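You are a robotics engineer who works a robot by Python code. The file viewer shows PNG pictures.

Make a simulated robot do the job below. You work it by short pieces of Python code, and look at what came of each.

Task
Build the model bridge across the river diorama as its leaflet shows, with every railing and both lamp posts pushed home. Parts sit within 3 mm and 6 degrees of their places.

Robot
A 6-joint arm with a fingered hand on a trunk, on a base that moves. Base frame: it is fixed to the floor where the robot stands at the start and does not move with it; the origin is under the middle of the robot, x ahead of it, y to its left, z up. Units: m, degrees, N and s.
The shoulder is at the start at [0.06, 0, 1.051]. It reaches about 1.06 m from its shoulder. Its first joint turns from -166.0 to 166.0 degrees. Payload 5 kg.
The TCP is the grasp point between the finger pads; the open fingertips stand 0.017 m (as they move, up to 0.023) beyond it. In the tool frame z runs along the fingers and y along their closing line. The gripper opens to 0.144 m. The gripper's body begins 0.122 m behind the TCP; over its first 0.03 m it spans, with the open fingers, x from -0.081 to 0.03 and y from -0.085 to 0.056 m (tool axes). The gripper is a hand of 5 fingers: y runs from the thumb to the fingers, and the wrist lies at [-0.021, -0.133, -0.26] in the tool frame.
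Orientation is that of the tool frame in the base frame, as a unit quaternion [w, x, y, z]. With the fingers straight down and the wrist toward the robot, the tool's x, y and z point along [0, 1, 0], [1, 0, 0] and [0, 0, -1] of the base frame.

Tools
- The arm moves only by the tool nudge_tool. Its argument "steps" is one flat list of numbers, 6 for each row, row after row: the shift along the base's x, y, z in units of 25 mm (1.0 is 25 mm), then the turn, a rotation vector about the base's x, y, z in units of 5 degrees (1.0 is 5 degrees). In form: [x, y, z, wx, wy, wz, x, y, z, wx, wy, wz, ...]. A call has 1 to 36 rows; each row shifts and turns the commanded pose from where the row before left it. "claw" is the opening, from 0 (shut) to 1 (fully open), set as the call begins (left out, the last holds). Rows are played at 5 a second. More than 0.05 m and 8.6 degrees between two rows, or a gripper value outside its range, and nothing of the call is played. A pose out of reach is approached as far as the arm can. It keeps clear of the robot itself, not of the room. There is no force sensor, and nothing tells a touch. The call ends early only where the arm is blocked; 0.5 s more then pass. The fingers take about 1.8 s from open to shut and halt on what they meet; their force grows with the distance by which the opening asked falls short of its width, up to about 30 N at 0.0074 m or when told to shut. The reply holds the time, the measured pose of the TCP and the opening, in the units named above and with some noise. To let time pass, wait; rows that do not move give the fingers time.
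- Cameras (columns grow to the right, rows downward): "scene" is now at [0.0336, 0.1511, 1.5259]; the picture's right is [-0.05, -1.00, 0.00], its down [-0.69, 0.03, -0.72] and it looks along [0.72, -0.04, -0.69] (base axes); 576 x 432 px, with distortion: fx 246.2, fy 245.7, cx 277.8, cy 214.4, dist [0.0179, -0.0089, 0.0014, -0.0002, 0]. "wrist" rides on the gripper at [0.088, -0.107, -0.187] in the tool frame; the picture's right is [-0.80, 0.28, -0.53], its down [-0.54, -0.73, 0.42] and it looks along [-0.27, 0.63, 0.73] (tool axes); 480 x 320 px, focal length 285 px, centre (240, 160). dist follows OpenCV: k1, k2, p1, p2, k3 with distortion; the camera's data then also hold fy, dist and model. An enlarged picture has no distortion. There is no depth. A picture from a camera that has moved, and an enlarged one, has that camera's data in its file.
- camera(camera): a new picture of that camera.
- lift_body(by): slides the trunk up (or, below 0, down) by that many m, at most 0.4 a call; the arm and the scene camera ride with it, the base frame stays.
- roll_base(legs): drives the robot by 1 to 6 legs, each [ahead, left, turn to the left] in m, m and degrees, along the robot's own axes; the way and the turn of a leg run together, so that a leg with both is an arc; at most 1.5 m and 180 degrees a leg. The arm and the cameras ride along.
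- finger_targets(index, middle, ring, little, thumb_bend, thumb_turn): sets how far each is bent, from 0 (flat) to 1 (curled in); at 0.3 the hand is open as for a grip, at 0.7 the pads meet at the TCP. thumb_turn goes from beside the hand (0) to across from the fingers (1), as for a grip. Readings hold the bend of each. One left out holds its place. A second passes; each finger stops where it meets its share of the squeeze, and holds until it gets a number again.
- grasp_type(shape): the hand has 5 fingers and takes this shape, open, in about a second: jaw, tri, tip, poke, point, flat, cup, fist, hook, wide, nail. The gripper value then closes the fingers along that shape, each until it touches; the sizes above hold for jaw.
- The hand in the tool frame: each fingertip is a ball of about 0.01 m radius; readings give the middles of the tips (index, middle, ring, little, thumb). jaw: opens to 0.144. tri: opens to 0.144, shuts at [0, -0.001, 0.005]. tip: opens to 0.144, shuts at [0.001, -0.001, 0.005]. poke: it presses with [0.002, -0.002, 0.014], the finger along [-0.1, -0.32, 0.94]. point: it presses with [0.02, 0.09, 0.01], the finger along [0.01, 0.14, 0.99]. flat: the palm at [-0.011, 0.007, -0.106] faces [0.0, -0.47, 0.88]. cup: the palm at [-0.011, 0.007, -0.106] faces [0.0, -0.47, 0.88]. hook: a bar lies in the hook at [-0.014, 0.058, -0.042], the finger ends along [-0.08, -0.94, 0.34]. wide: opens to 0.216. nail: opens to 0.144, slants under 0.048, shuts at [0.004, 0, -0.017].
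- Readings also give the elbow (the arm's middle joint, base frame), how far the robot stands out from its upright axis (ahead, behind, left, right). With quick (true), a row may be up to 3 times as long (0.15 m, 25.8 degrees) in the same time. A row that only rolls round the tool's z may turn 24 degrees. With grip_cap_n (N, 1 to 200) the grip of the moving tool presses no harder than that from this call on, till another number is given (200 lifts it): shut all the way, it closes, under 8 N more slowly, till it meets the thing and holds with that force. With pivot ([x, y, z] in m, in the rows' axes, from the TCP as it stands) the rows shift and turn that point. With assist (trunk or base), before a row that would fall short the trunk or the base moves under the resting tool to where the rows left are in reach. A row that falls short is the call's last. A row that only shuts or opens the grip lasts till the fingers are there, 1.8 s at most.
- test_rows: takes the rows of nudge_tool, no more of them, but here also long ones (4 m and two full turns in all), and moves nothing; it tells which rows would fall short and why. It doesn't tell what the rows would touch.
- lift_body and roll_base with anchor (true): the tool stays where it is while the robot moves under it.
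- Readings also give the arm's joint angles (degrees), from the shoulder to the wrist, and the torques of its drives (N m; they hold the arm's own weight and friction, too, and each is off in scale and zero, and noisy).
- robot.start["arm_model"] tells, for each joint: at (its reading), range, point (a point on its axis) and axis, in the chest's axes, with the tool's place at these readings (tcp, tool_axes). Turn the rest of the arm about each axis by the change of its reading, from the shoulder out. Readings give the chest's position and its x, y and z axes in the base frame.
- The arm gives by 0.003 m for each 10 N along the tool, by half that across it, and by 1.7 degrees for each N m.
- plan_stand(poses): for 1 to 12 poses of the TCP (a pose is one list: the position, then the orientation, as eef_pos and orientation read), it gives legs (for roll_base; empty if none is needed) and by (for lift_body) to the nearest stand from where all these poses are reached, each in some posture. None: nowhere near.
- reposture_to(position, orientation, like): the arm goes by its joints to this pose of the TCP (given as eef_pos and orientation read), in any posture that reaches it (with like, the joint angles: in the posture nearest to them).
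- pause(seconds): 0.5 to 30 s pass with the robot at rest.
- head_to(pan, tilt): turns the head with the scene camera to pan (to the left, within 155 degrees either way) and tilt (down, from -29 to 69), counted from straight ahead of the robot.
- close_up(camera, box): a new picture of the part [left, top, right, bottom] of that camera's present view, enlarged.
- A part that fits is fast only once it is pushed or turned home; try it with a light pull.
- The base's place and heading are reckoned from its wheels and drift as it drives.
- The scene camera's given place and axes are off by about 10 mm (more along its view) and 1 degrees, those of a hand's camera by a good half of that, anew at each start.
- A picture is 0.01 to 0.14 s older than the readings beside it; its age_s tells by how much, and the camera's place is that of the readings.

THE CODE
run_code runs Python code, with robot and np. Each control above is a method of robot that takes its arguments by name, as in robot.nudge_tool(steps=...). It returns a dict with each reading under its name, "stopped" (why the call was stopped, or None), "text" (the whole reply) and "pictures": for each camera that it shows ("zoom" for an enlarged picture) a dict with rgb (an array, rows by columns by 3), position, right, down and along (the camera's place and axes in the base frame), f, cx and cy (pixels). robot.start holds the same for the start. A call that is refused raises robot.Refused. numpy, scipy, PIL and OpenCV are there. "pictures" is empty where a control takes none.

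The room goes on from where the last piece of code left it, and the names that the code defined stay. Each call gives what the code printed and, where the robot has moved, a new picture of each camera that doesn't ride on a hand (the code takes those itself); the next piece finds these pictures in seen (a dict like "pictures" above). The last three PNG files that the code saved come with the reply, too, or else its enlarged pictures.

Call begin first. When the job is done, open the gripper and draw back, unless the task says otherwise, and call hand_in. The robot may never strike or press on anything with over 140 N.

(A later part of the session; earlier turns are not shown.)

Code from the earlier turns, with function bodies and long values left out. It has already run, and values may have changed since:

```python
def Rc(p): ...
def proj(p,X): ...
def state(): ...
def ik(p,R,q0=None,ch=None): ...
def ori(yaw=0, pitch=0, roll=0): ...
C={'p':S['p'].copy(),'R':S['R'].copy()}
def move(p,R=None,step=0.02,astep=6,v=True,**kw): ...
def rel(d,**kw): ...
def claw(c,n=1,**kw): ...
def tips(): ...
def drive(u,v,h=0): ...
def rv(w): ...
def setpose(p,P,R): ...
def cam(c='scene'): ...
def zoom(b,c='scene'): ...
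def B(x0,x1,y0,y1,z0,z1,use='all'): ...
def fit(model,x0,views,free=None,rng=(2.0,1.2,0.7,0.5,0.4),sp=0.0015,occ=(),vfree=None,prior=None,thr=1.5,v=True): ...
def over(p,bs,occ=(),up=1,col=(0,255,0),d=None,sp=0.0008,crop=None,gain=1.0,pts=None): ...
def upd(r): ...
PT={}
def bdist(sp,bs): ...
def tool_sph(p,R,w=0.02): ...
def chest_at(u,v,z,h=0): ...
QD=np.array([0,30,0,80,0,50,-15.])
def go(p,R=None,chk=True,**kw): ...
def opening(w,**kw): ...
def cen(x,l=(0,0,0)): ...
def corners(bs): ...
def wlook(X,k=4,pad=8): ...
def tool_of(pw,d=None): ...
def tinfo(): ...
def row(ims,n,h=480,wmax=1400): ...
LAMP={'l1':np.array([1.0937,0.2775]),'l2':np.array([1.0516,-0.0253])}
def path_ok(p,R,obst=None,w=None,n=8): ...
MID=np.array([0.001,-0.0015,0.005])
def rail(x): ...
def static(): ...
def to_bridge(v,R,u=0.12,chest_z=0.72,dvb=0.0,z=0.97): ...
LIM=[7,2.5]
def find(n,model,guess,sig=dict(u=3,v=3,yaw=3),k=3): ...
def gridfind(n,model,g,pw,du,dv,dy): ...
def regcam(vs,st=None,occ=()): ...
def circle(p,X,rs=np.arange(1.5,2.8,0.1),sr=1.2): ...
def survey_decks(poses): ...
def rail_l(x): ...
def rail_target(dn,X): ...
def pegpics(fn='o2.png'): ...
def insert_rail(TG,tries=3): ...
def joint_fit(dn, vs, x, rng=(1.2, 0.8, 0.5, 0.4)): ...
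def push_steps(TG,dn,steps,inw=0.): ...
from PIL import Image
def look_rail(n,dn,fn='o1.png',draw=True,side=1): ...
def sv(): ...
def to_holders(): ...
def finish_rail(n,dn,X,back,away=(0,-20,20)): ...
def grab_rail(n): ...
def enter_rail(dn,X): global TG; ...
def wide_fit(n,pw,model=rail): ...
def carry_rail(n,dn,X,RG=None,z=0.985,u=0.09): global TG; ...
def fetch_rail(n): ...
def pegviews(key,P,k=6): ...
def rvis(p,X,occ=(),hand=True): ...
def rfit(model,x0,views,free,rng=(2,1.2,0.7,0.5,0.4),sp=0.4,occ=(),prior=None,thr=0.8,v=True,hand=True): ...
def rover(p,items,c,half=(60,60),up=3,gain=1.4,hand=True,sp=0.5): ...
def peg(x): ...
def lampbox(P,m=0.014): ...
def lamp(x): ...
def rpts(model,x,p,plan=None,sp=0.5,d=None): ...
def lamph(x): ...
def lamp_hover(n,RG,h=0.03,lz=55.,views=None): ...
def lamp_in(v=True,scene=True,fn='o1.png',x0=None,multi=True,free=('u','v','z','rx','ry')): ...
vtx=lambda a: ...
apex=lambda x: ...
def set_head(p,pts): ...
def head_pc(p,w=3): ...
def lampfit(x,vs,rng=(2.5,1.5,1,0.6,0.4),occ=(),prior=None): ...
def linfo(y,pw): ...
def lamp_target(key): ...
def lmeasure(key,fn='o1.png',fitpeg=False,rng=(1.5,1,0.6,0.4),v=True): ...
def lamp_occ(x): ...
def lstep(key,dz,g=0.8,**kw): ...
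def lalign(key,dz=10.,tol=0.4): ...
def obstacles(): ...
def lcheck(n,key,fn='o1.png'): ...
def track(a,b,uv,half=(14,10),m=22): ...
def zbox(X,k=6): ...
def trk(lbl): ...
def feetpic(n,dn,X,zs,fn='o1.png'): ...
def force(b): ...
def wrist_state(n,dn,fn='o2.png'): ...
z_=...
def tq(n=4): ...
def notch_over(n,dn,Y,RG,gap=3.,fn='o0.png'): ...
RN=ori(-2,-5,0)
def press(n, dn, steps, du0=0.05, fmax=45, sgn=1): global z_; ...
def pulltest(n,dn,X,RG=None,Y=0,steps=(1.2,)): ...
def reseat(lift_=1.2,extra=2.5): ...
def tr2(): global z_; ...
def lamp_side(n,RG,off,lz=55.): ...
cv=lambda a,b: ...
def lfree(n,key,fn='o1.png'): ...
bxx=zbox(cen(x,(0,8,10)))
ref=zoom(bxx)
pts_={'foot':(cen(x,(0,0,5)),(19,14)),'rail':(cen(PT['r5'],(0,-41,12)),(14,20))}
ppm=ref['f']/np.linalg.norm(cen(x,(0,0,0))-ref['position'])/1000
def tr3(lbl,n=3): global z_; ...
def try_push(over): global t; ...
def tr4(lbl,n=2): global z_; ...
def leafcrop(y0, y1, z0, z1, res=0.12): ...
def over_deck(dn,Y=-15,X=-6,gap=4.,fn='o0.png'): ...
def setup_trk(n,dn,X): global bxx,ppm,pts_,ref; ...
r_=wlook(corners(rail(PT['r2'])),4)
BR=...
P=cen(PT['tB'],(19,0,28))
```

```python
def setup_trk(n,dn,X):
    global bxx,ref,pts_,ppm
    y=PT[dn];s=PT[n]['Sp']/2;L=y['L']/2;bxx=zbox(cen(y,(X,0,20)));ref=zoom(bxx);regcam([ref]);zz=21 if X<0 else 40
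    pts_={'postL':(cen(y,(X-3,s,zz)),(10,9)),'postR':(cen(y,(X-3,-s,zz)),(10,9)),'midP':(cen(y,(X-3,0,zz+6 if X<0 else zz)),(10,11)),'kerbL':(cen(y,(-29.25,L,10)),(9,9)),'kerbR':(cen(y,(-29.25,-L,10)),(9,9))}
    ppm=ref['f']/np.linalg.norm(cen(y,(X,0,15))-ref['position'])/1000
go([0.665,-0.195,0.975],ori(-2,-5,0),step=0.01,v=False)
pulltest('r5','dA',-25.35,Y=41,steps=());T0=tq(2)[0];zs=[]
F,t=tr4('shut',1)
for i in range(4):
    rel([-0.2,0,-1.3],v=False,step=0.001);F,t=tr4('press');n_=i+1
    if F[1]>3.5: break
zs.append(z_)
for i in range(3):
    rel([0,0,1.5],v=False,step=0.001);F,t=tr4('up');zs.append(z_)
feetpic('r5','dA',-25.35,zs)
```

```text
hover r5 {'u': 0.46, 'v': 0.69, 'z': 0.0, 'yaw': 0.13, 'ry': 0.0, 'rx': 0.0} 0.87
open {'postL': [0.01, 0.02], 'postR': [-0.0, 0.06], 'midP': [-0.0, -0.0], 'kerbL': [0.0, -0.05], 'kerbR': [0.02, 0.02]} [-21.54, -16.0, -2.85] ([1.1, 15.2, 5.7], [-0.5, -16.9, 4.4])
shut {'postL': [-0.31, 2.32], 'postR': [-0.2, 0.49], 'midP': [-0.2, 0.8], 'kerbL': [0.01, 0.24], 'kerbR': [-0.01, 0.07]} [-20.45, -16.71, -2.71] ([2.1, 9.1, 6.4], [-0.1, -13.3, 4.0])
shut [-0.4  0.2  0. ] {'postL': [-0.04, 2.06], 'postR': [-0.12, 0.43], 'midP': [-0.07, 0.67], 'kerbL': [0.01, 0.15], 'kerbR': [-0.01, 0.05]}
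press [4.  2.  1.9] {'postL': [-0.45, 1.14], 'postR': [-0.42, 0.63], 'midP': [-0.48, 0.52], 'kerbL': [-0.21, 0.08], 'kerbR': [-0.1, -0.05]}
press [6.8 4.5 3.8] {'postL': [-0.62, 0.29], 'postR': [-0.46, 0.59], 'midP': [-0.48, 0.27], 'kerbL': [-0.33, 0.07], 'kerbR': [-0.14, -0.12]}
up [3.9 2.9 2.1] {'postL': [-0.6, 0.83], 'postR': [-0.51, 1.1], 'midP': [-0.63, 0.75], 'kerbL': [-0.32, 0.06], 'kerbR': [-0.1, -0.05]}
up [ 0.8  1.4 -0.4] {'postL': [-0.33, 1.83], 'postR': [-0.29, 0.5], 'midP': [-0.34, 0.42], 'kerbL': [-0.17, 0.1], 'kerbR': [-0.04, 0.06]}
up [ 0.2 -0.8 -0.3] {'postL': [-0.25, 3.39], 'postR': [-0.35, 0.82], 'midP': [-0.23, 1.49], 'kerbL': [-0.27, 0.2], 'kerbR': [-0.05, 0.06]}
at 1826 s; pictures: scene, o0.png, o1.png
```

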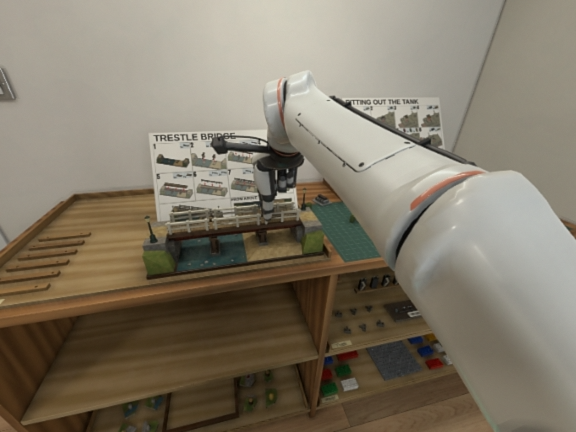

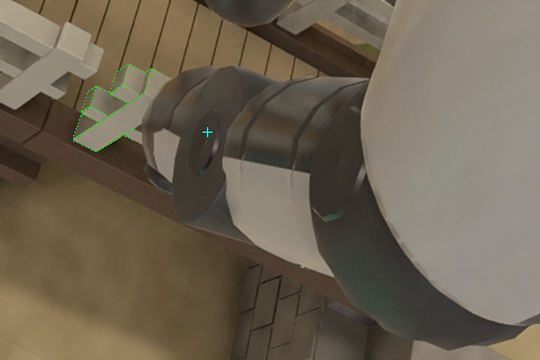

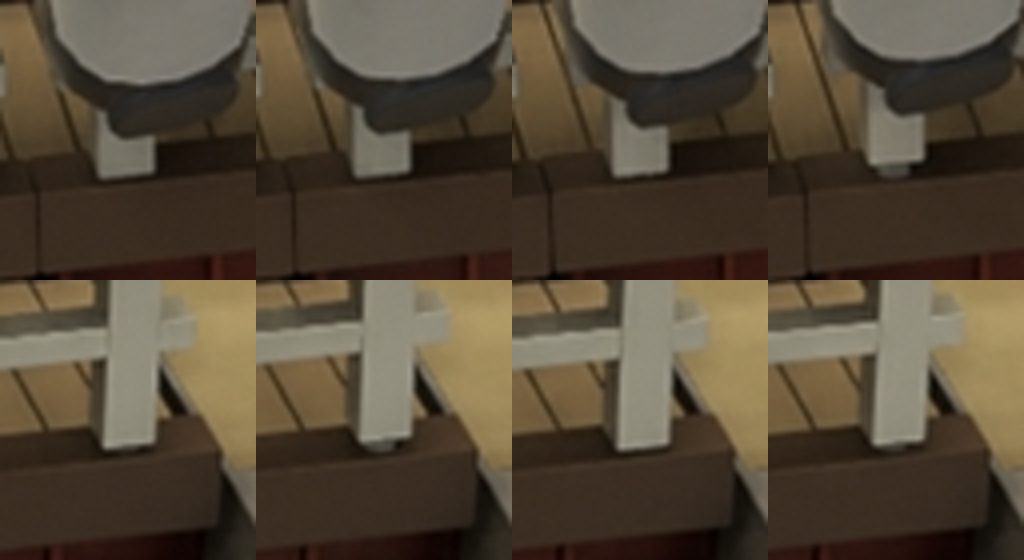

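```python
for i in range(4):
    rel([-0.1,0,-1.3],v=False,step=0.001);F,t=tr4('press',1)
    if F[1]>2.5: break
opening(0.013);tr4('open',1);rel([0,0,10],step=0.003,v=False);rel([0,0,25],step=0.008,v=False);tr4('clear',1)
to_bridge(-0.123,ori(-2,-5,0),u=0.09,z=0.985)
r=claw(0,grip_cap_n=10);print(tinfo()[:2])
def notch_press(n,dn,X,Y,Fm=6,du=0.05):
    global T0
    notch_over(n,dn,Y,RN);T0=tq(2)[0];setup_trk(n,dn,X);rel([0,0,-2],v=False,step=0.001);tot=2
    for i in range(8):
        rel([du*1.4,0,-1.4],v=False,step=0.001);tot+=1.4;F,t=tr4('press')
        if F[1]>Fm: break
    rel([-du*(tot-2),0,tot],v=False,step=0.002);rel([0,0,9],v=False,step=0.004);tr4('off',1)
notch_press('r4','dL',-25.35,51.5)
notch_press('r4','dL',-25.35,-51.5)
```

```text
press [ 0.5 -0.4  0.4] {'postL': [-0.49, 2.27], 'postR': [-0.5, 1.31], 'midP': [-0.46, 1.28], 'kerbL': [-0.32, 0.14], 'kerbR': [-0.07, 0.02]}
press [4.5 2.  2.5] {'postL': [-0.45, 0.23], 'postR': [-0.48, 0.42], 'midP': [-0.46, -0.04], 'kerbL': [-0.37, 0.06], 'kerbR': [-0.29, 0.59]}
press [7.6 6.  4. ] {'postL': [-0.86, -0.12], 'postR': [-0.76, 0.6], 'midP': [-0.78, 0.11], 'kerbL': [-0.57, 0.03], 'kerbR': [-0.42, 0.39]}
open [ 0.4 -0.6 -0.5] {'postL': [1.85, -10.52], 'postR': [-0.44, 0.15], 'midP': [-0.48, -0.11], 'kerbL': [-0.42, 0.03], 'kerbR': [-0.07, -0.0]}
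clear [ 1.  -0.5 -0.5] {'postL': [2.94, 30.42], 'postR': [-0.47, 0.18], 'midP': [-0.58, -0.09], 'kerbL': [-0.42, 0.08], 'kerbR': [-0.1, -0.03]}
base [ 0.0931 -0.1222 -0.2143] None tcp [ 0.692  -0.1232  0.9975]
{'u': '688.88±0.15', 'v': '-122.34±0.06', 'yaw': '-0.01±0.05'} n 596 inl 0.83
([1.5, 6.6, 6.2], [-0.6, -9.1, 3.4])
notch err [ 0.4  1.4 -9.1] 0.78
notch err [ 0.7 -0.6  0.1] 0.77
notch err [-0.5  0.1 -0.5] 0.77
press [3.7 1.5 1.4] {'postL': [0.13, 0.19], 'postR': [0.14, -0.04], 'midP': [0.11, 0.13], 'kerbL': [0.07, -0.0], 'kerbR': [-0.03, 0.02]}
press [5.3 2.6 1.9] {'postL': [0.03, 0.43], 'postR': [0.0, 0.27], 'midP': [-0.15, 0.69], 'kerbL': [0.04, 0.0], 'kerbR': [-0.04, -0.01]}
press [7.3 4.6 3.3] {'postL': [0.13, 0.42], 'postR': [0.06, 0.22], 'midP': [-0.02, 0.75], 'kerbL': [0.09, -0.08], 'kerbR': [-0.02, -0.0]}
press [11.1  6.7  5.3] {'postL': [0.15, 0.44], 'postR': [0.06, 0.23], 'midP': [-0.02, 0.83], 'kerbL': [0.11, -0.13], 'kerbR': [-0.01, -0.01]}
off [ 1.8 -0.9  0.5] {'postL': [0.16, 0.17], 'postR': [0.13, -0.02], 'midP': [0.12, 0.06], 'kerbL': [0.06, 0.01], 'kerbR': [0.05, -0.08]}
notch err [ 0.   0.1 -8. ] 0.77
notch err [-0.1  0.4  0.7] 0.77
notch err [ 0.4 -0.1 -0.2] 0.77
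press [0.7 2.5 1.2] {'postL': [-0.02, 0.19], 'postR': [-0.02, 0.31], 'midP': [-0.04, 0.09], 'kerbL': [0.01, 0.04], 'kerbR': [-0.06, 0.01]}
press [3.4 4.4 1.3] {'postL': [0.17, 0.54], 'postR': [0.08, 0.11], 'midP': [0.15, 0.39], 'kerbL': [0.08, -0.1], 'kerbR': [-0.0, 0.0]}
press [6.5 5.8 3.8] {'postL': [0.05, 0.13], 'postR': [-0.05, 0.23], 'midP': [0.02, -0.01], 'kerbL': [0.03, -0.06], 'kerbR': [-0.06, -0.06]}
press [9.3 7.2 4.7] {'postL': [-0.02, 0.13], 'postR': [-0.12, 0.45], 'midP': [-0.07, 0.01], 'kerbL': [0.0, -0.02], 'kerbR': [-0.11, -0.09]}
off [-0.2  1.6  0. ] {'postL': [0.08, 0.1], 'postR': [0.03, 0.12], 'midP': [0.04, 0.01], 'kerbL': [0.02, -0.03], 'kerbR': [-0.01, -0.0]}
at 1871 s; pictures: scene, o0.png
```

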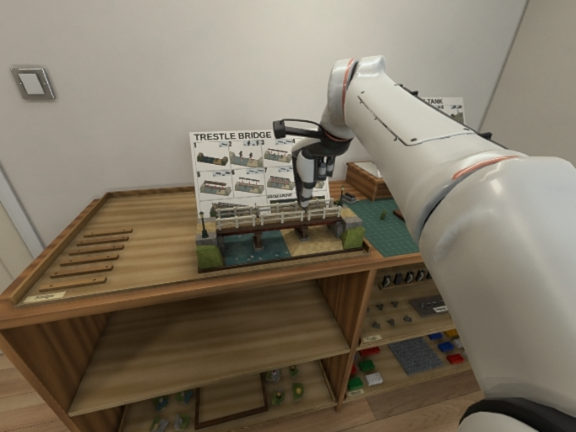

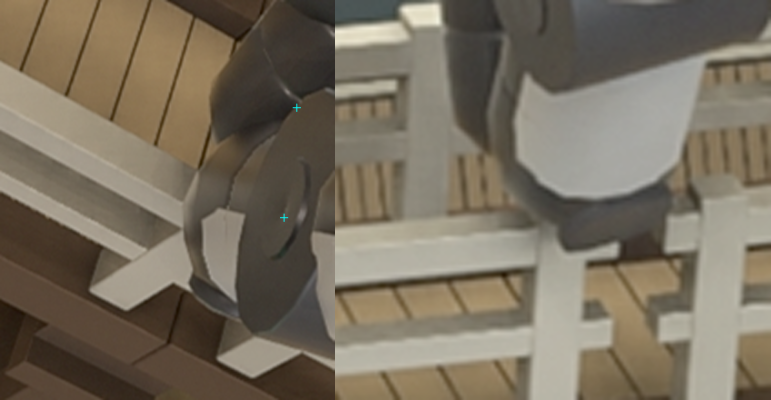

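```python
rel([0,0,10],v=False,step=0.005)
pulltest('r4','dL',-25.35,steps=(1.2,))
```

```text
hover r4 {'u': 0.18, 'v': 0.44, 'z': 0.0, 'yaw': 0.06, 'ry': 0.0, 'rx': 0.0} 0.91
open {'postL': [0.01, 0.15], 'postR': [-0.0, 0.15], 'midP': [0.01, -0.0], 'kerbL': [0.0, 0.01], 'kerbR': [0.0, -0.06]} [-20.27, -16.28, -2.7] ([1.3, 16.2, 6.6], [-0.4, -17.6, 4.6])
shut {'postL': [-0.54, 1.07], 'postR': [-0.46, 0.77], 'midP': [-1.48, 3.29], 'kerbL': [0.03, 0.04], 'kerbR': [-0.04, 0.01]} [-19.91, -16.82, -2.61] ([1.5, 9.9, 5.0], [0.1, -11.9, 4.2])
+1.2 {'postL': [-0.17, 2.3], 'postR': [-0.12, 1.18], 'midP': [-0.63, 3.91], 'kerbL': [0.01, 0.05], 'kerbR': [-0.06, 0.02]} [-18.97, -16.72, -2.47] ([1.5, 9.9, 5.0], [0.1, -11.9, 4.2])
at 1880 s; pictures: scene, o0.png, o1.png
```

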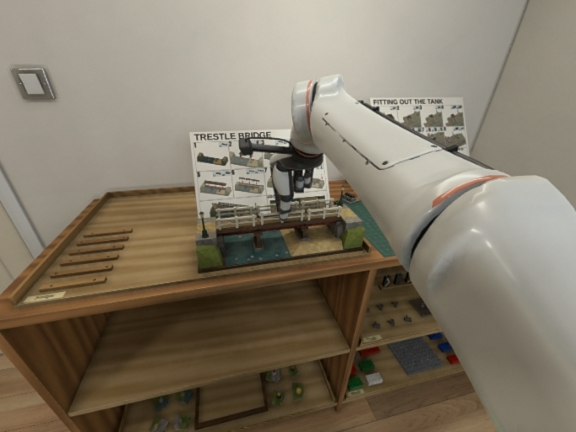

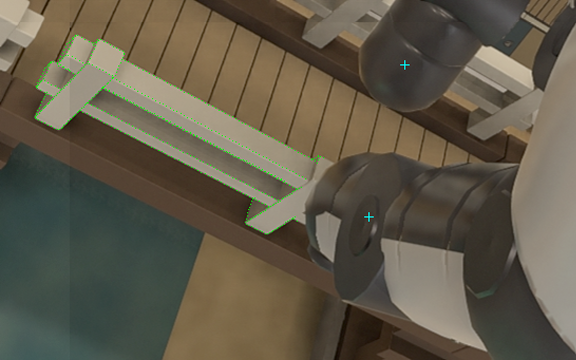

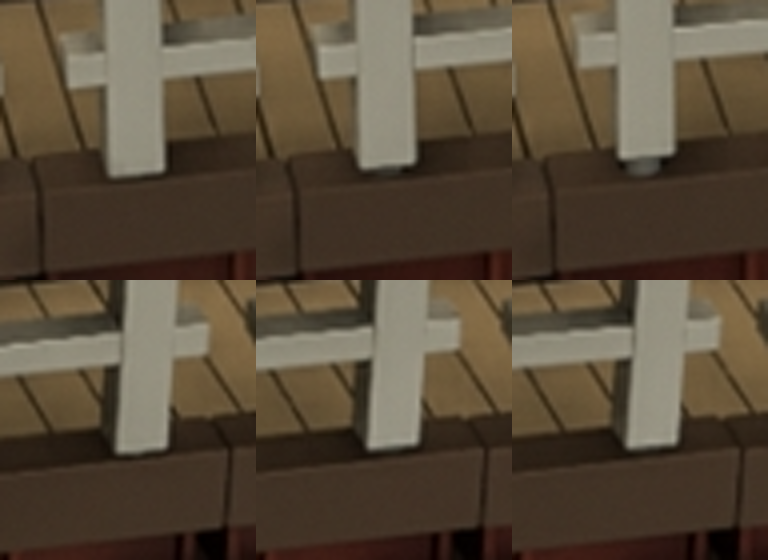

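```python
T0=tq(2)[0]
for i in range(4):
    rel([-0.1,0,-1.3],v=False,step=0.001);F,t=tr4('press',1)
    if F[1]>2.5: break
opening(0.013);tr4('open',1);rel([0,0,10],step=0.003,v=False);rel([0,0,35],step=0.008,v=False)
go([0.70,-0.123,1.02],ori(0,-8,0),v=False)
Rv=ori(0,-22,0);print(path_ok([0.76,-0.12,1.04],Rv));go([0.76,-0.12,1.04],Rv,astep=2,step=0.01)
Image.fromarray(leafcrop(-205,2,35,125,0.14)).save('o0.png')
Image.fromarray(leafcrop(-205,-98,-50,40,0.1)).save('o1.png')
Image.fromarray(leafcrop(-205,0,-140,-45,0.14)).save('o2.png')
```

```text
press [ 0.1 -0.5  0.3] {'postL': [0.15, 0.56], 'postR': [0.07, 0.17], 'midP': [-0.91, 2.81], 'kerbL': [0.08, -0.01], 'kerbR': [0.04, 0.03]}
press [1.4 0.2 1. ] {'postL': [-0.06, 0.38], 'postR': [-0.06, 0.53], 'midP': [-0.91, 2.52], 'kerbL': [0.01, -0.01], 'kerbR': [-0.03, -0.04]}
press [4.  3.1 1.6] {'postL': [0.23, 0.31], 'postR': [0.12, 0.11], 'midP': [-0.49, 2.04], 'kerbL': [0.17, -0.08], 'kerbR': [0.09, -0.06]}
open [ 0.5 -0.1  0.3] {'postL': [0.16, 0.19], 'postR': [0.13, 0.03], 'midP': [0.37, -1.61], 'kerbL': [0.05, -0.04], 'kerbR': [0.15, -0.16]}
(np.True_, 'clear 111 mm, min|J6| 56, q=[  3.  -6.   0.  79. -12.  56. -18.]')
at [ 0.7612 -0.1195  1.0401] err [ 0.3 -0.6 -1.3] [ 0.2  0.1 -0.1] w 0.016 q [2.5, -5.4, 0.0, 78.9, -11.2, 55.4, -18.9]
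at 1892 s; pictures: scene, o0.png, o1.png, o2.png
```

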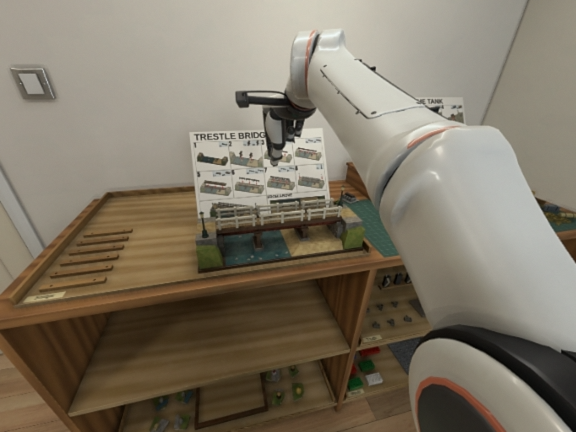

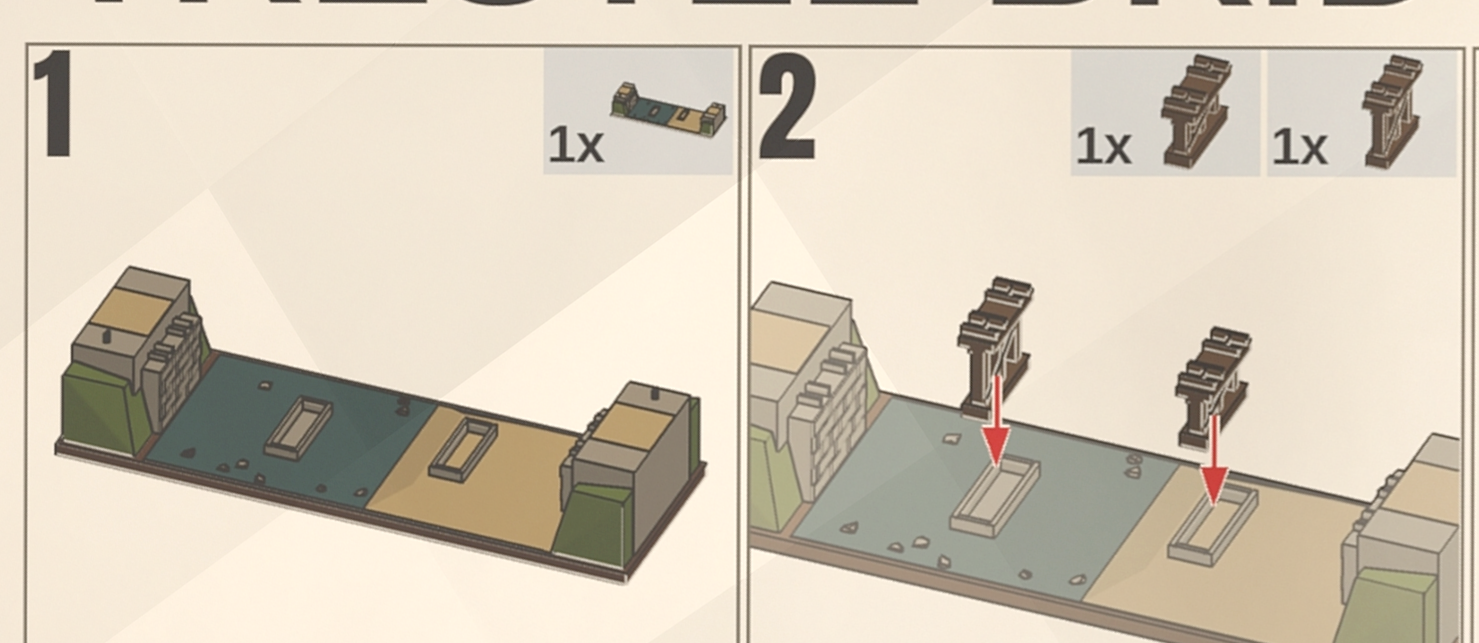

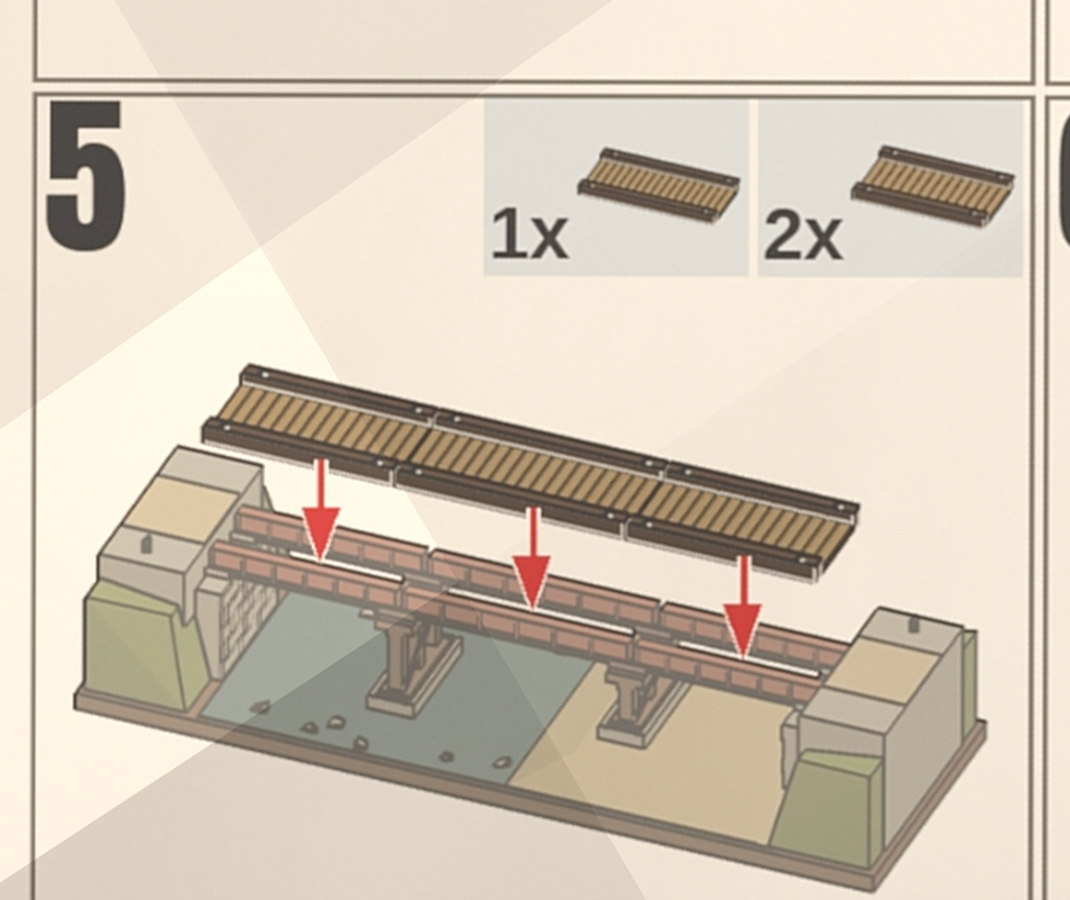

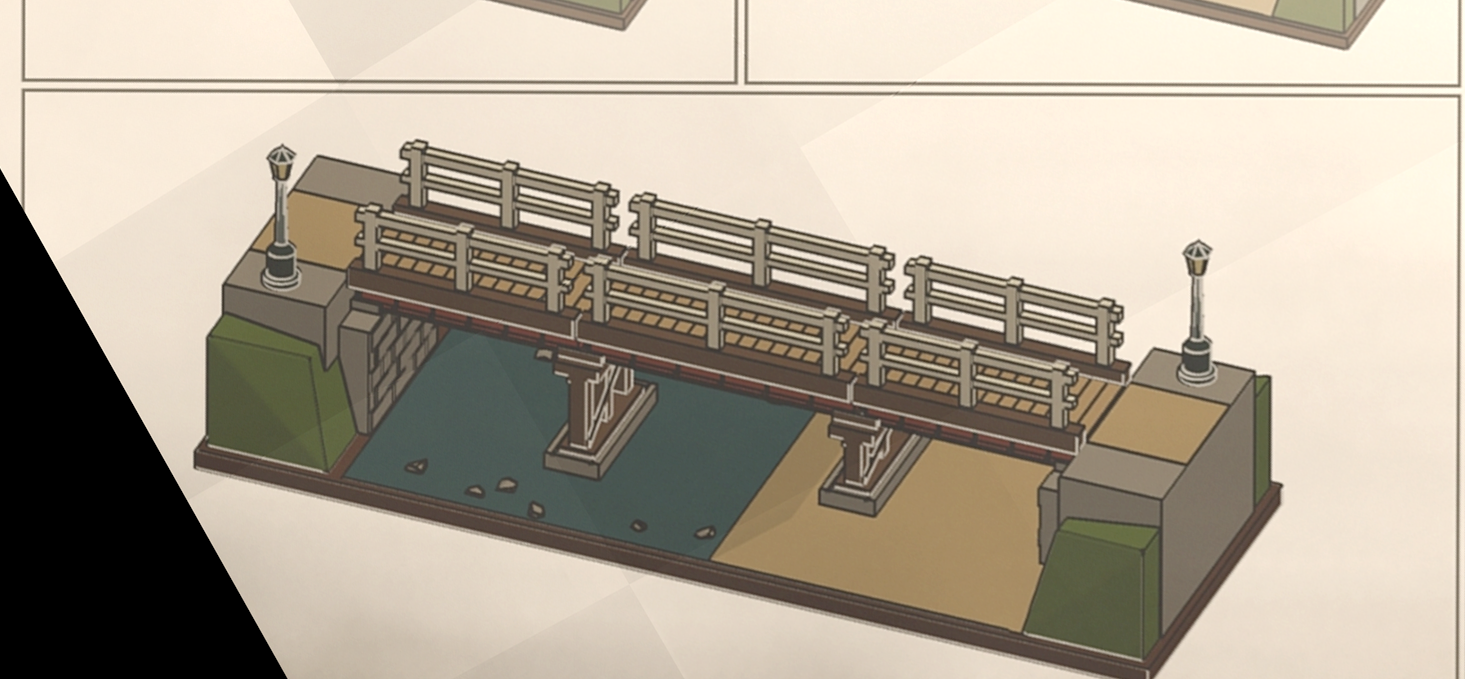

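```python
go([0.68,-0.12,1.03],ori(0,-6,0),astep=2,step=0.012,v=False)
drive(0.02,-0.12);opening(0.026)
_obs0=obstacles
def obstacles(): return _obs0()+BR
RT=ori(-90,0,45)
for p,R in (([0.60,-0.10,1.0],ori(-45,-3,20)),([0.585,-0.06,0.95],RT)):
    print(path_ok(p,R));go(p,R,astep=3,step=0.012)
upd(robot.head_to(pan=-10,tilt=30))
w=cam('wrist');Image.fromarray(over(w,static(),up=2,gain=1.3)).save('o1.png')
```

```text
base [ 0.0177 -0.1198 -0.2411] None tcp [ 0.6085 -0.1175  1.0307]
(np.True_, 'clear 72 mm, min|J6| 78, q=[ -8. -12.   0.  86. -45.  80.  37.]')
at [ 0.598  -0.0994  1.0004] err [ 2.1 -0.6 -0.3] [-0.   0.4  0.1] w 0.0274 q [-8.0, -12.9, 0.0, 86.3, -44.8, 80.2, 37.5]
(np.True_, 'clear 61 mm, min|J6| 79, q=[-32. -14.   0. 103. -85.  97. 112.]')
at [ 0.5842 -0.0602  0.9504] err [ 1.9 -0.1 -0.5] [ 0.2  0.1 -0. ] w 0.0274 q [-32.7, -13.9, 0.0, 103.1, -85.1, 98.0, 112.1]
at 1904 s; pictures: scene, o1.png
```

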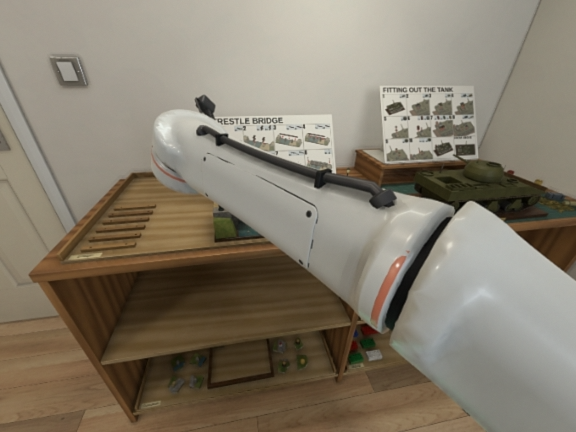

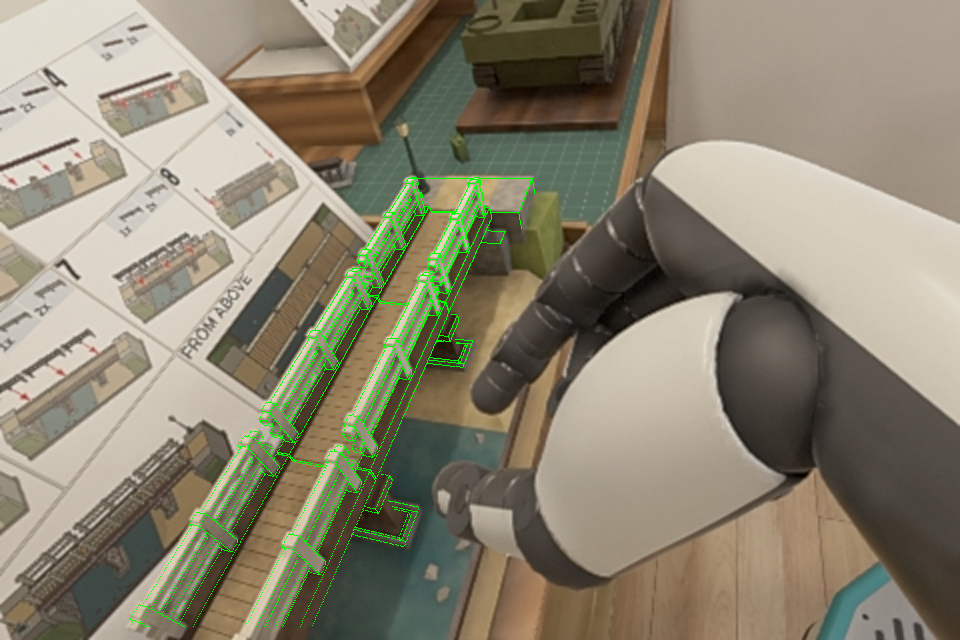

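```python
RT=ori(-90,0,44);PG=np.array([0.6685,-0.0606,0.843])
def wreg(fn='o1.png'):
    X=np.array([[u,v,z] for u in(0.63,0.70) for v in(-0.13,-0.01) for z in(0.82,0.92)]);pw=wlook(X,4)
    fit(lambda y:static(),{},[pw],free=[],rng=(3,2,1.2,0.7,0.4),vfree=(2,2),v=False);d=fit.DV[0];setpose(pw,pw['position']+d[:3]/1000,rv(d[3:]/1000)@Rc(pw))
    p_,R_=tool_of(pw);Image.fromarray(over(pw,static(),gain=1.5,pts=np.r_[tips()[[0,4]]@R_.T+p_,[PG]])).save(fn);return pw,p_,R_,fit.q
MINCL=-0.002
go(PG-RT@MID-RT[:,2]*0.075+[-0.01,0,0],RT,step=0.008,v=False)
for off in (0.05,0.03):
    go(PG-RT@MID-RT[:,2]*off,RT,step=0.005,v=False);pw,p_,R_,q=wreg();e=(PG-RT[:,2]*off-p_-R_@MID)*1000;print(off,e.round(1),round(q,2))
```

```text
0.05 [ 0.1 -0.2  1. ] 0.68
0.03 [-0.5 -0.7  1.1] 0.65
at 1909 s; pictures: scene, o1.png
```

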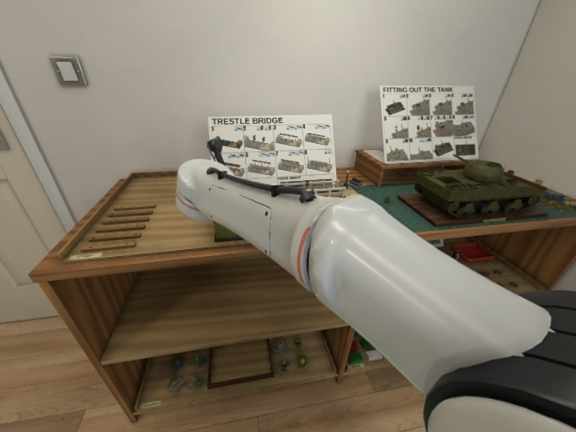

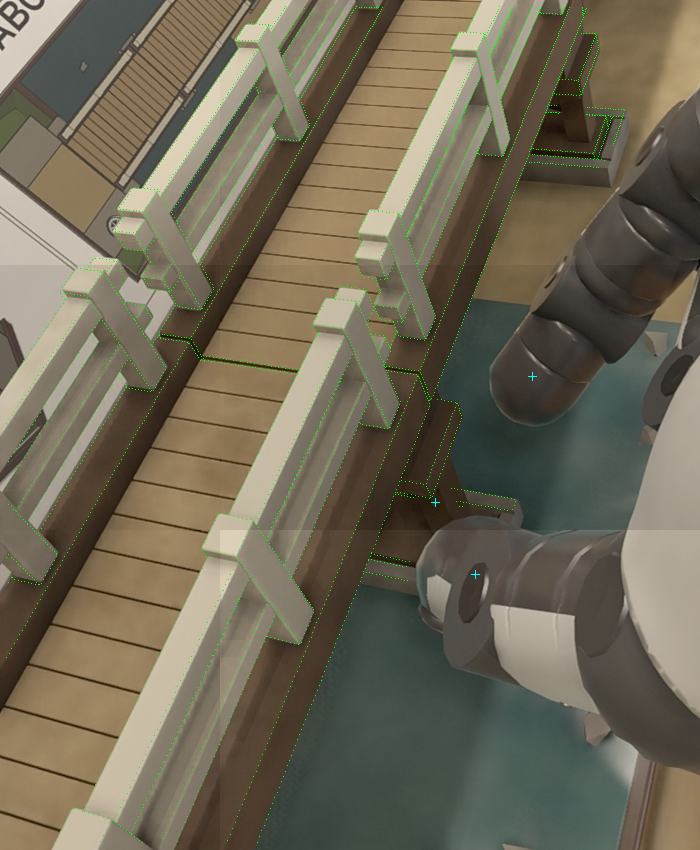

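```python
T0=tq(3)[0];corr=np.array([-0.3,-0.5,1.0])/1000
for off in (0.018,0.009,0.0):
    go(PG+corr-RT@MID-RT[:,2]*off,RT,step=0.003,v=False);pw,p_,R_,q=wreg();e=(PG-RT[:,2]*off-p_-R_@MID)*1000;print(off,e.round(1),round(q,2),(tq(2)[0]-T0).round(2))
```

```text
0.018 [-1.  -0.1  0.1] 0.62 [-0.03 -0.49  0.13 -0.21  0.    0.13  0.01]
0.009 [-0.9  0.9  0.2] 0.63 [-0.19 -1.57  0.29  0.44 -0.03  0.07  0.06]
0.0 [-0.8  0.8  0.2] 0.62 [-0.29 -2.06 -0.37  0.1   0.01  0.21  0.01]
at 1917 s; pictures: scene, o1.png
```

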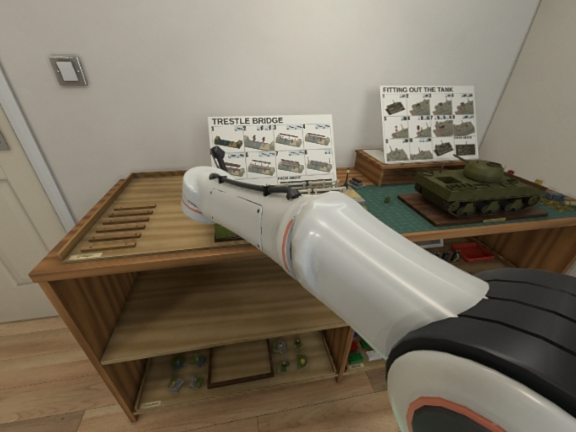

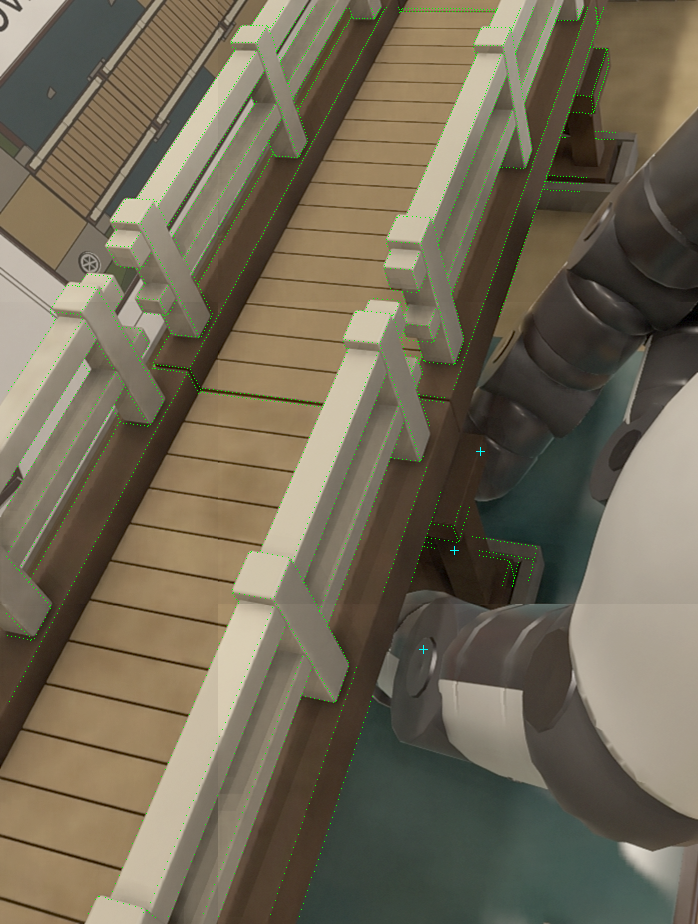

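```python
r=claw(0,grip_cap_n=8);print(r['grip_width'],tinfo()[:2])
w=cam('wrist');cc=proj(w,np.array([[0.665,-0.06,0.86]]))[0];wb=[cc[0]-48,cc[1]-32,cc[0]+48,cc[1]+32]
wref=zoom(wb,'wrist');T0=tq(3)[0];ims=[over(wref,[],gain=1.8)]
def wst(lbl):
    t_=tq(3)[0];z=zoom(wb,'wrist');print(lbl,(t_-T0).round(2),tinfo()[:2]);ims.append(over(z,[],gain=1.8));return z
rel([0,0,1.8],v=False,step=0.001);wst('up')
row(ims,'o1.png',400)
```

```text
0.0067 ([2.1, 9.7, 5.3], [0.7, -15.2, 2.9])
up [ 0.23 -0.04  0.51  0.08  0.03  0.13 -0.05] ([2.1, 9.7, 5.3], [1.4, -14.6, 3.1])
at 1923 s; pictures: scene, o1.png
```

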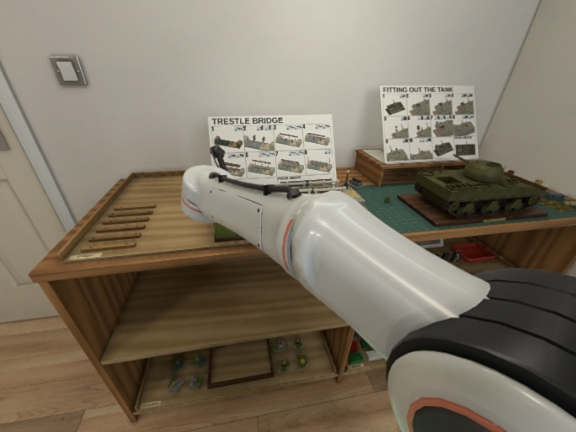

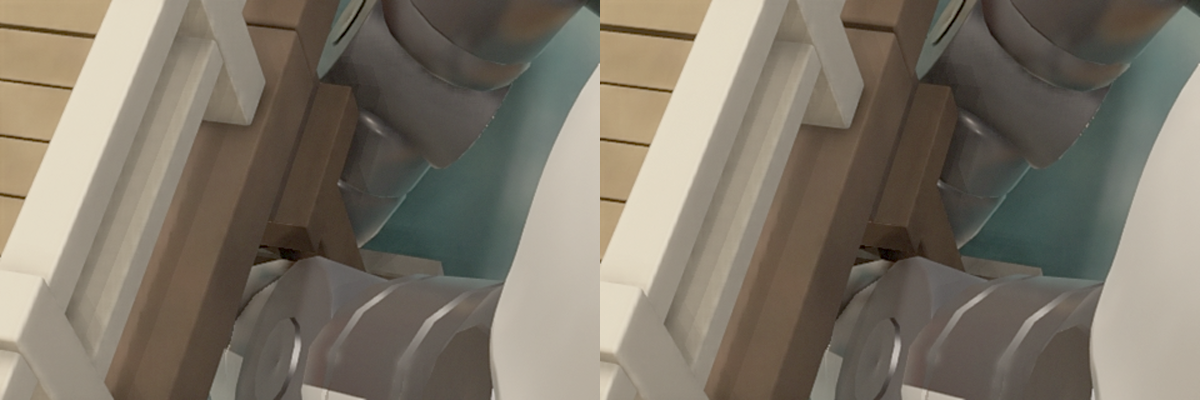

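```python
r=claw(0,grip_cap_n=14);ims=[];T0=tq(3)[0]
rel([0,0,-2.5],v=False,step=0.001);wst('down')
rel([0,0,-1.7],v=False,step=0.001);wst('down')
rel([0,0,-1.5],v=False,step=0.001);wst('down')
ims=ims[-1:]
rel([0,0,3.6],v=False,step=0.001);wst('neutral')
rel([0,0,2.2],v=False,step=0.001);wst('up')
row(ims,'o1.png',330)
```

```text
down [ 0.09  0.45  0.32  0.1   0.04 -0.08  0.01] ([2.0, 8.9, 5.0], [0.9, -14.1, 3.5])
down [ 0.28  1.79 -0.02  0.84  0.37  0.   -0.17] ([2.0, 8.9, 5.0], [0.9, -14.1, 3.5])
down [ 0.88  3.34  0.12  2.42  0.52  0.55 -0.17] ([2.0, 8.9, 5.0], [1.1, -13.3, 4.0])
neutral [ 0.41 -0.12  0.2   0.06  0.07 -0.07  0.  ] ([2.0, 8.9, 5.0], [1.0, -13.8, 3.0])
up [ 0.21 -0.12 -0.26  0.18  0.03 -0.09 -0.  ] ([2.0, 8.9, 5.0], [2.0, -14.4, 3.4])
at 1937 s; pictures: scene, o1.png
```

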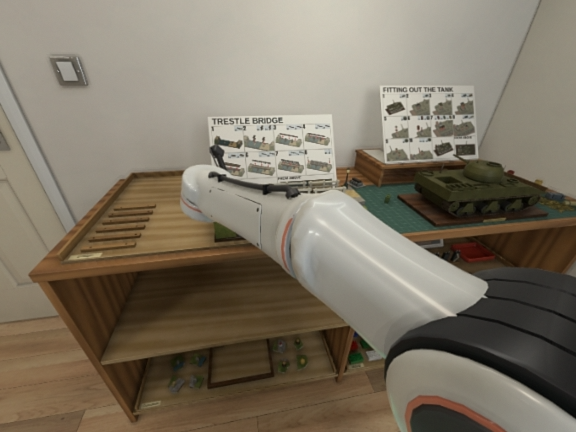

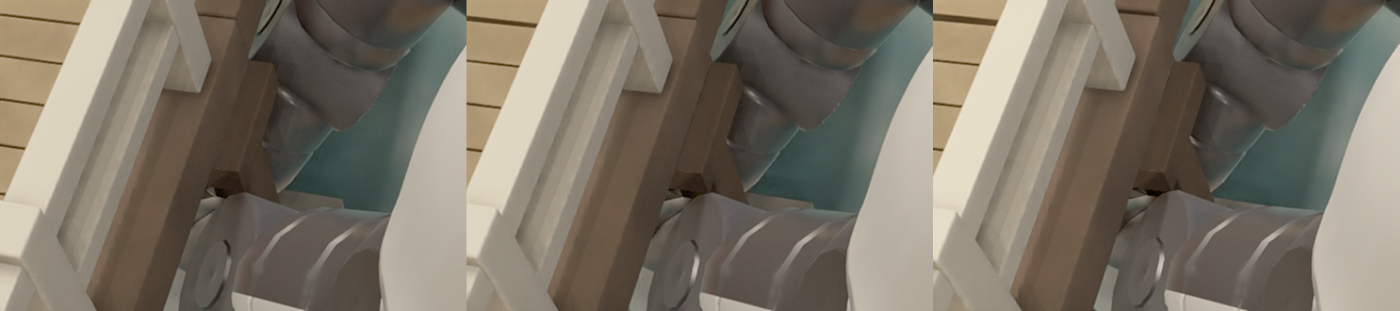

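```python
LIM[0]=10;r=claw(0,grip_cap_n=20);ims=[]
rel([0,0,-6],v=False,step=0.0015);wst('down');rel([0,0,-2.5],v=False,step=0.001);wst('down');ims=ims[-1:]
rel([0,0,6],v=False,step=0.0015);wst('neutral')
rel([0,0,2.2],v=False,step=0.001);wst('up')
row(ims,'o1.png',330);LIM[0]=7
```

```text
down [ 0.6   2.88 -0.02  2.26  0.68  0.86 -0.21] ([1.6, 9.6, 4.7], [1.2, -13.9, 3.4])
down [ 0.29  5.79  0.23  3.58  1.17  0.88 -0.3 ] ([1.6, 9.6, 4.7], [1.2, -13.9, 3.4])
neutral [ 0.65 -0.84  0.31  0.43 -0.01  0.62 -0.02] ([1.6, 9.6, 4.7], [0.7, -14.6, 3.7])
up [ 0.93 -0.41 -0.09  0.35 -0.01  0.64 -0.01] ([1.6, 9.6, 4.7], [1.3, -14.1, 3.7])
at 1948 s; pictures: scene, o1.png
```

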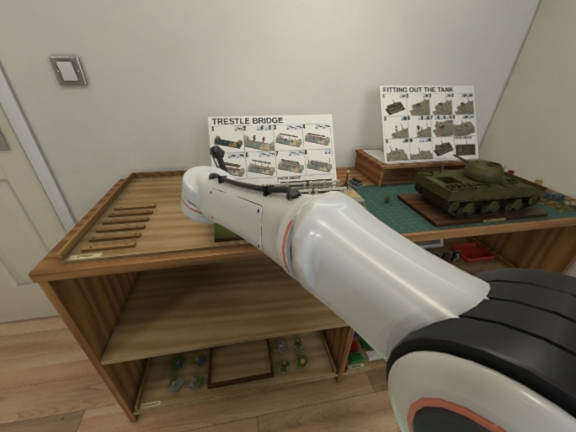

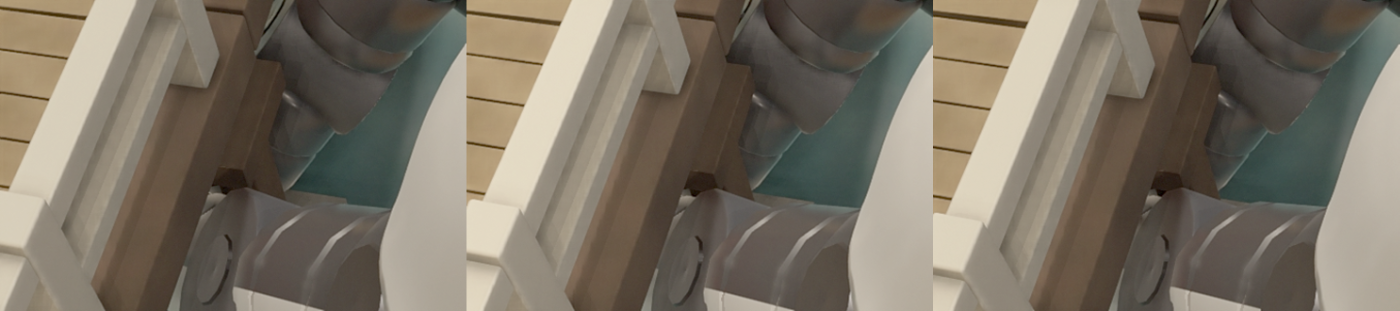

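```python
rel([0,0,-2.8],v=False,step=0.001);opening(0.026);print(tinfo()[:2])
move(C['p']-C['R'][:,2]*0.015,step=0.003,v=False);move(C['p']-C['R'][:,2]*0.035,step=0.006,v=False)
pw,p_,R_,q=wreg();print(q)
move(C['p']-C['R'][:,2]*0.03+[-0.01,0,0],step=0.008,v=False);MINCL=0.004
go([0.585,-0.06,0.95],RT,step=0.01,v=False);go([0.60,-0.10,1.0],ori(-45,-3,20),astep=3,step=0.012,v=False);go([0.61,-0.12,1.0],ori(0,-6,0),astep=3,v=False)
def obstacles(): return _obs0()
to_bridge(-0.123,ori(0,-6,0),u=0.09,z=0.985)
```

```text
([0.9, 23.0, 6.2], [0.8, -24.6, 4.0])
0.625
base [ 0.0915 -0.1233 -0.2589] None tcp [ 0.6918 -0.1224  0.9991]
{'u': '688.80±0.16', 'v': '-123.57±0.06', 'yaw': '-0.06±0.05'} n 580 inl 0.86
at 1969 s; pictures: scene, o1.png
```

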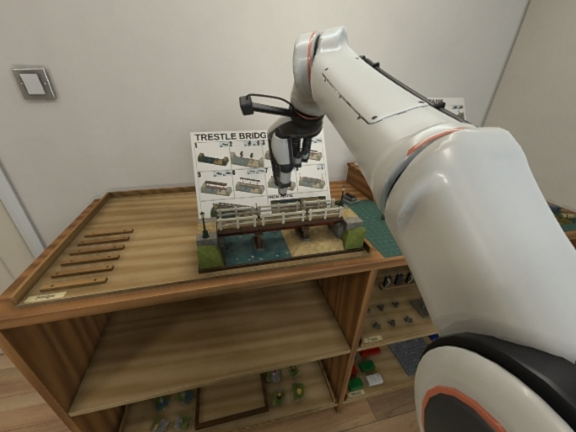

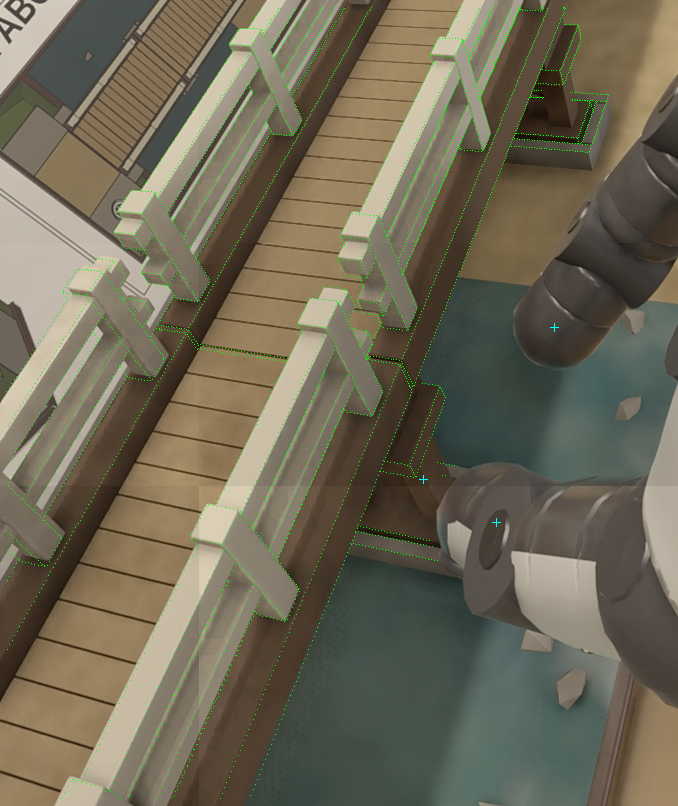

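```python
go([0.69,-0.123,1.0],ori(0,-6,0),v=False)
to_bridge(-0.27,ori(-10,-5,3),u=0.12,z=1.0)
opening(0.024);del LAMP['l2']
RG=ori(-30,-4,5)
go([0.725,-0.31,0.995],RG,astep=2.5,step=0.008,v=False)
for h in (0.035,0.014,0.0): q=lamp_hover('l2',RG,h=h)
x=PT['l2'];p_,R_=tool_of(lamp_hover.pw);print('lantern in tool',(R_.T@(cen(x,(0,0,55))-p_)*1000).round(1))
```

```text
base [ 0.1204 -0.2708 -0.1659] None tcp [ 0.6896 -0.2713  1.0006]
{'u': '688.22±0.14', 'v': '-125.39±0.06', 'yaw': '-0.07±0.05'} n 533 inl 0.74
hover {'u': -0.05, 'v': -0.78, 'z': 0.0, 'yaw': -0.34, 'ry': 0.0, 'rx': 0.0} 0.98 ([0.9, 21.8, 5.6], [0.2, -24.1, 4.3])
hover {'u': -1.61, 'v': 0.54, 'z': 0.0, 'yaw': -0.09, 'ry': 0.0, 'rx': 0.0} 0.91 ([0.9, 21.8, 5.6], [0.2, -24.1, 4.3])
hover {'u': 1.29, 'v': -0.23, 'z': 0.0, 'yaw': 0.28, 'ry': 0.0, 'rx': 0.0} 0.95 ([0.9, 21.8, 5.6], [0.2, -24.1, 4.3])
lantern in tool [ 1.  -0.3  4.4]
at 1980 s; pictures: scene, o0.png
```

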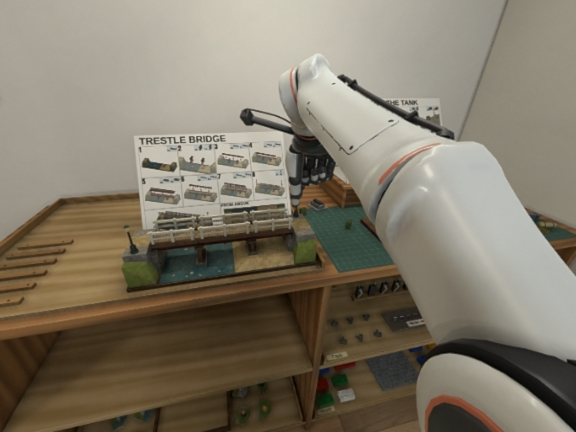

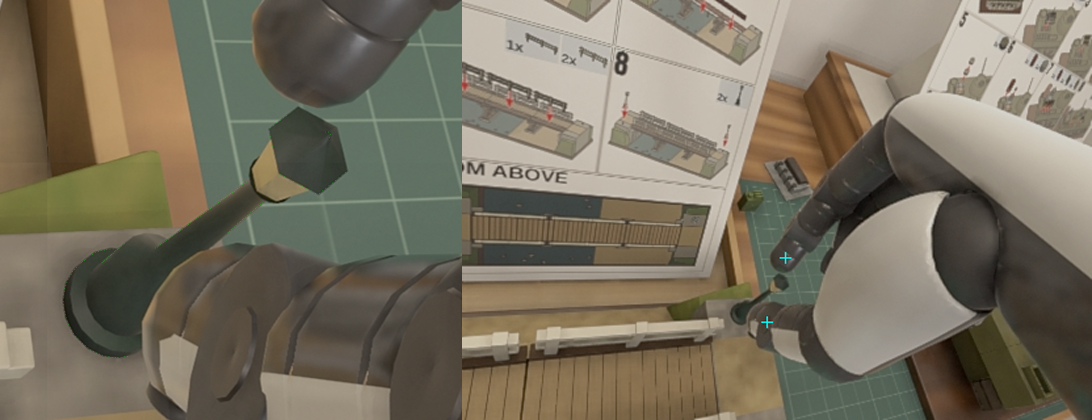

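```python
import inspect
state()
```

```text
at 1980 s; pictures: scene
```

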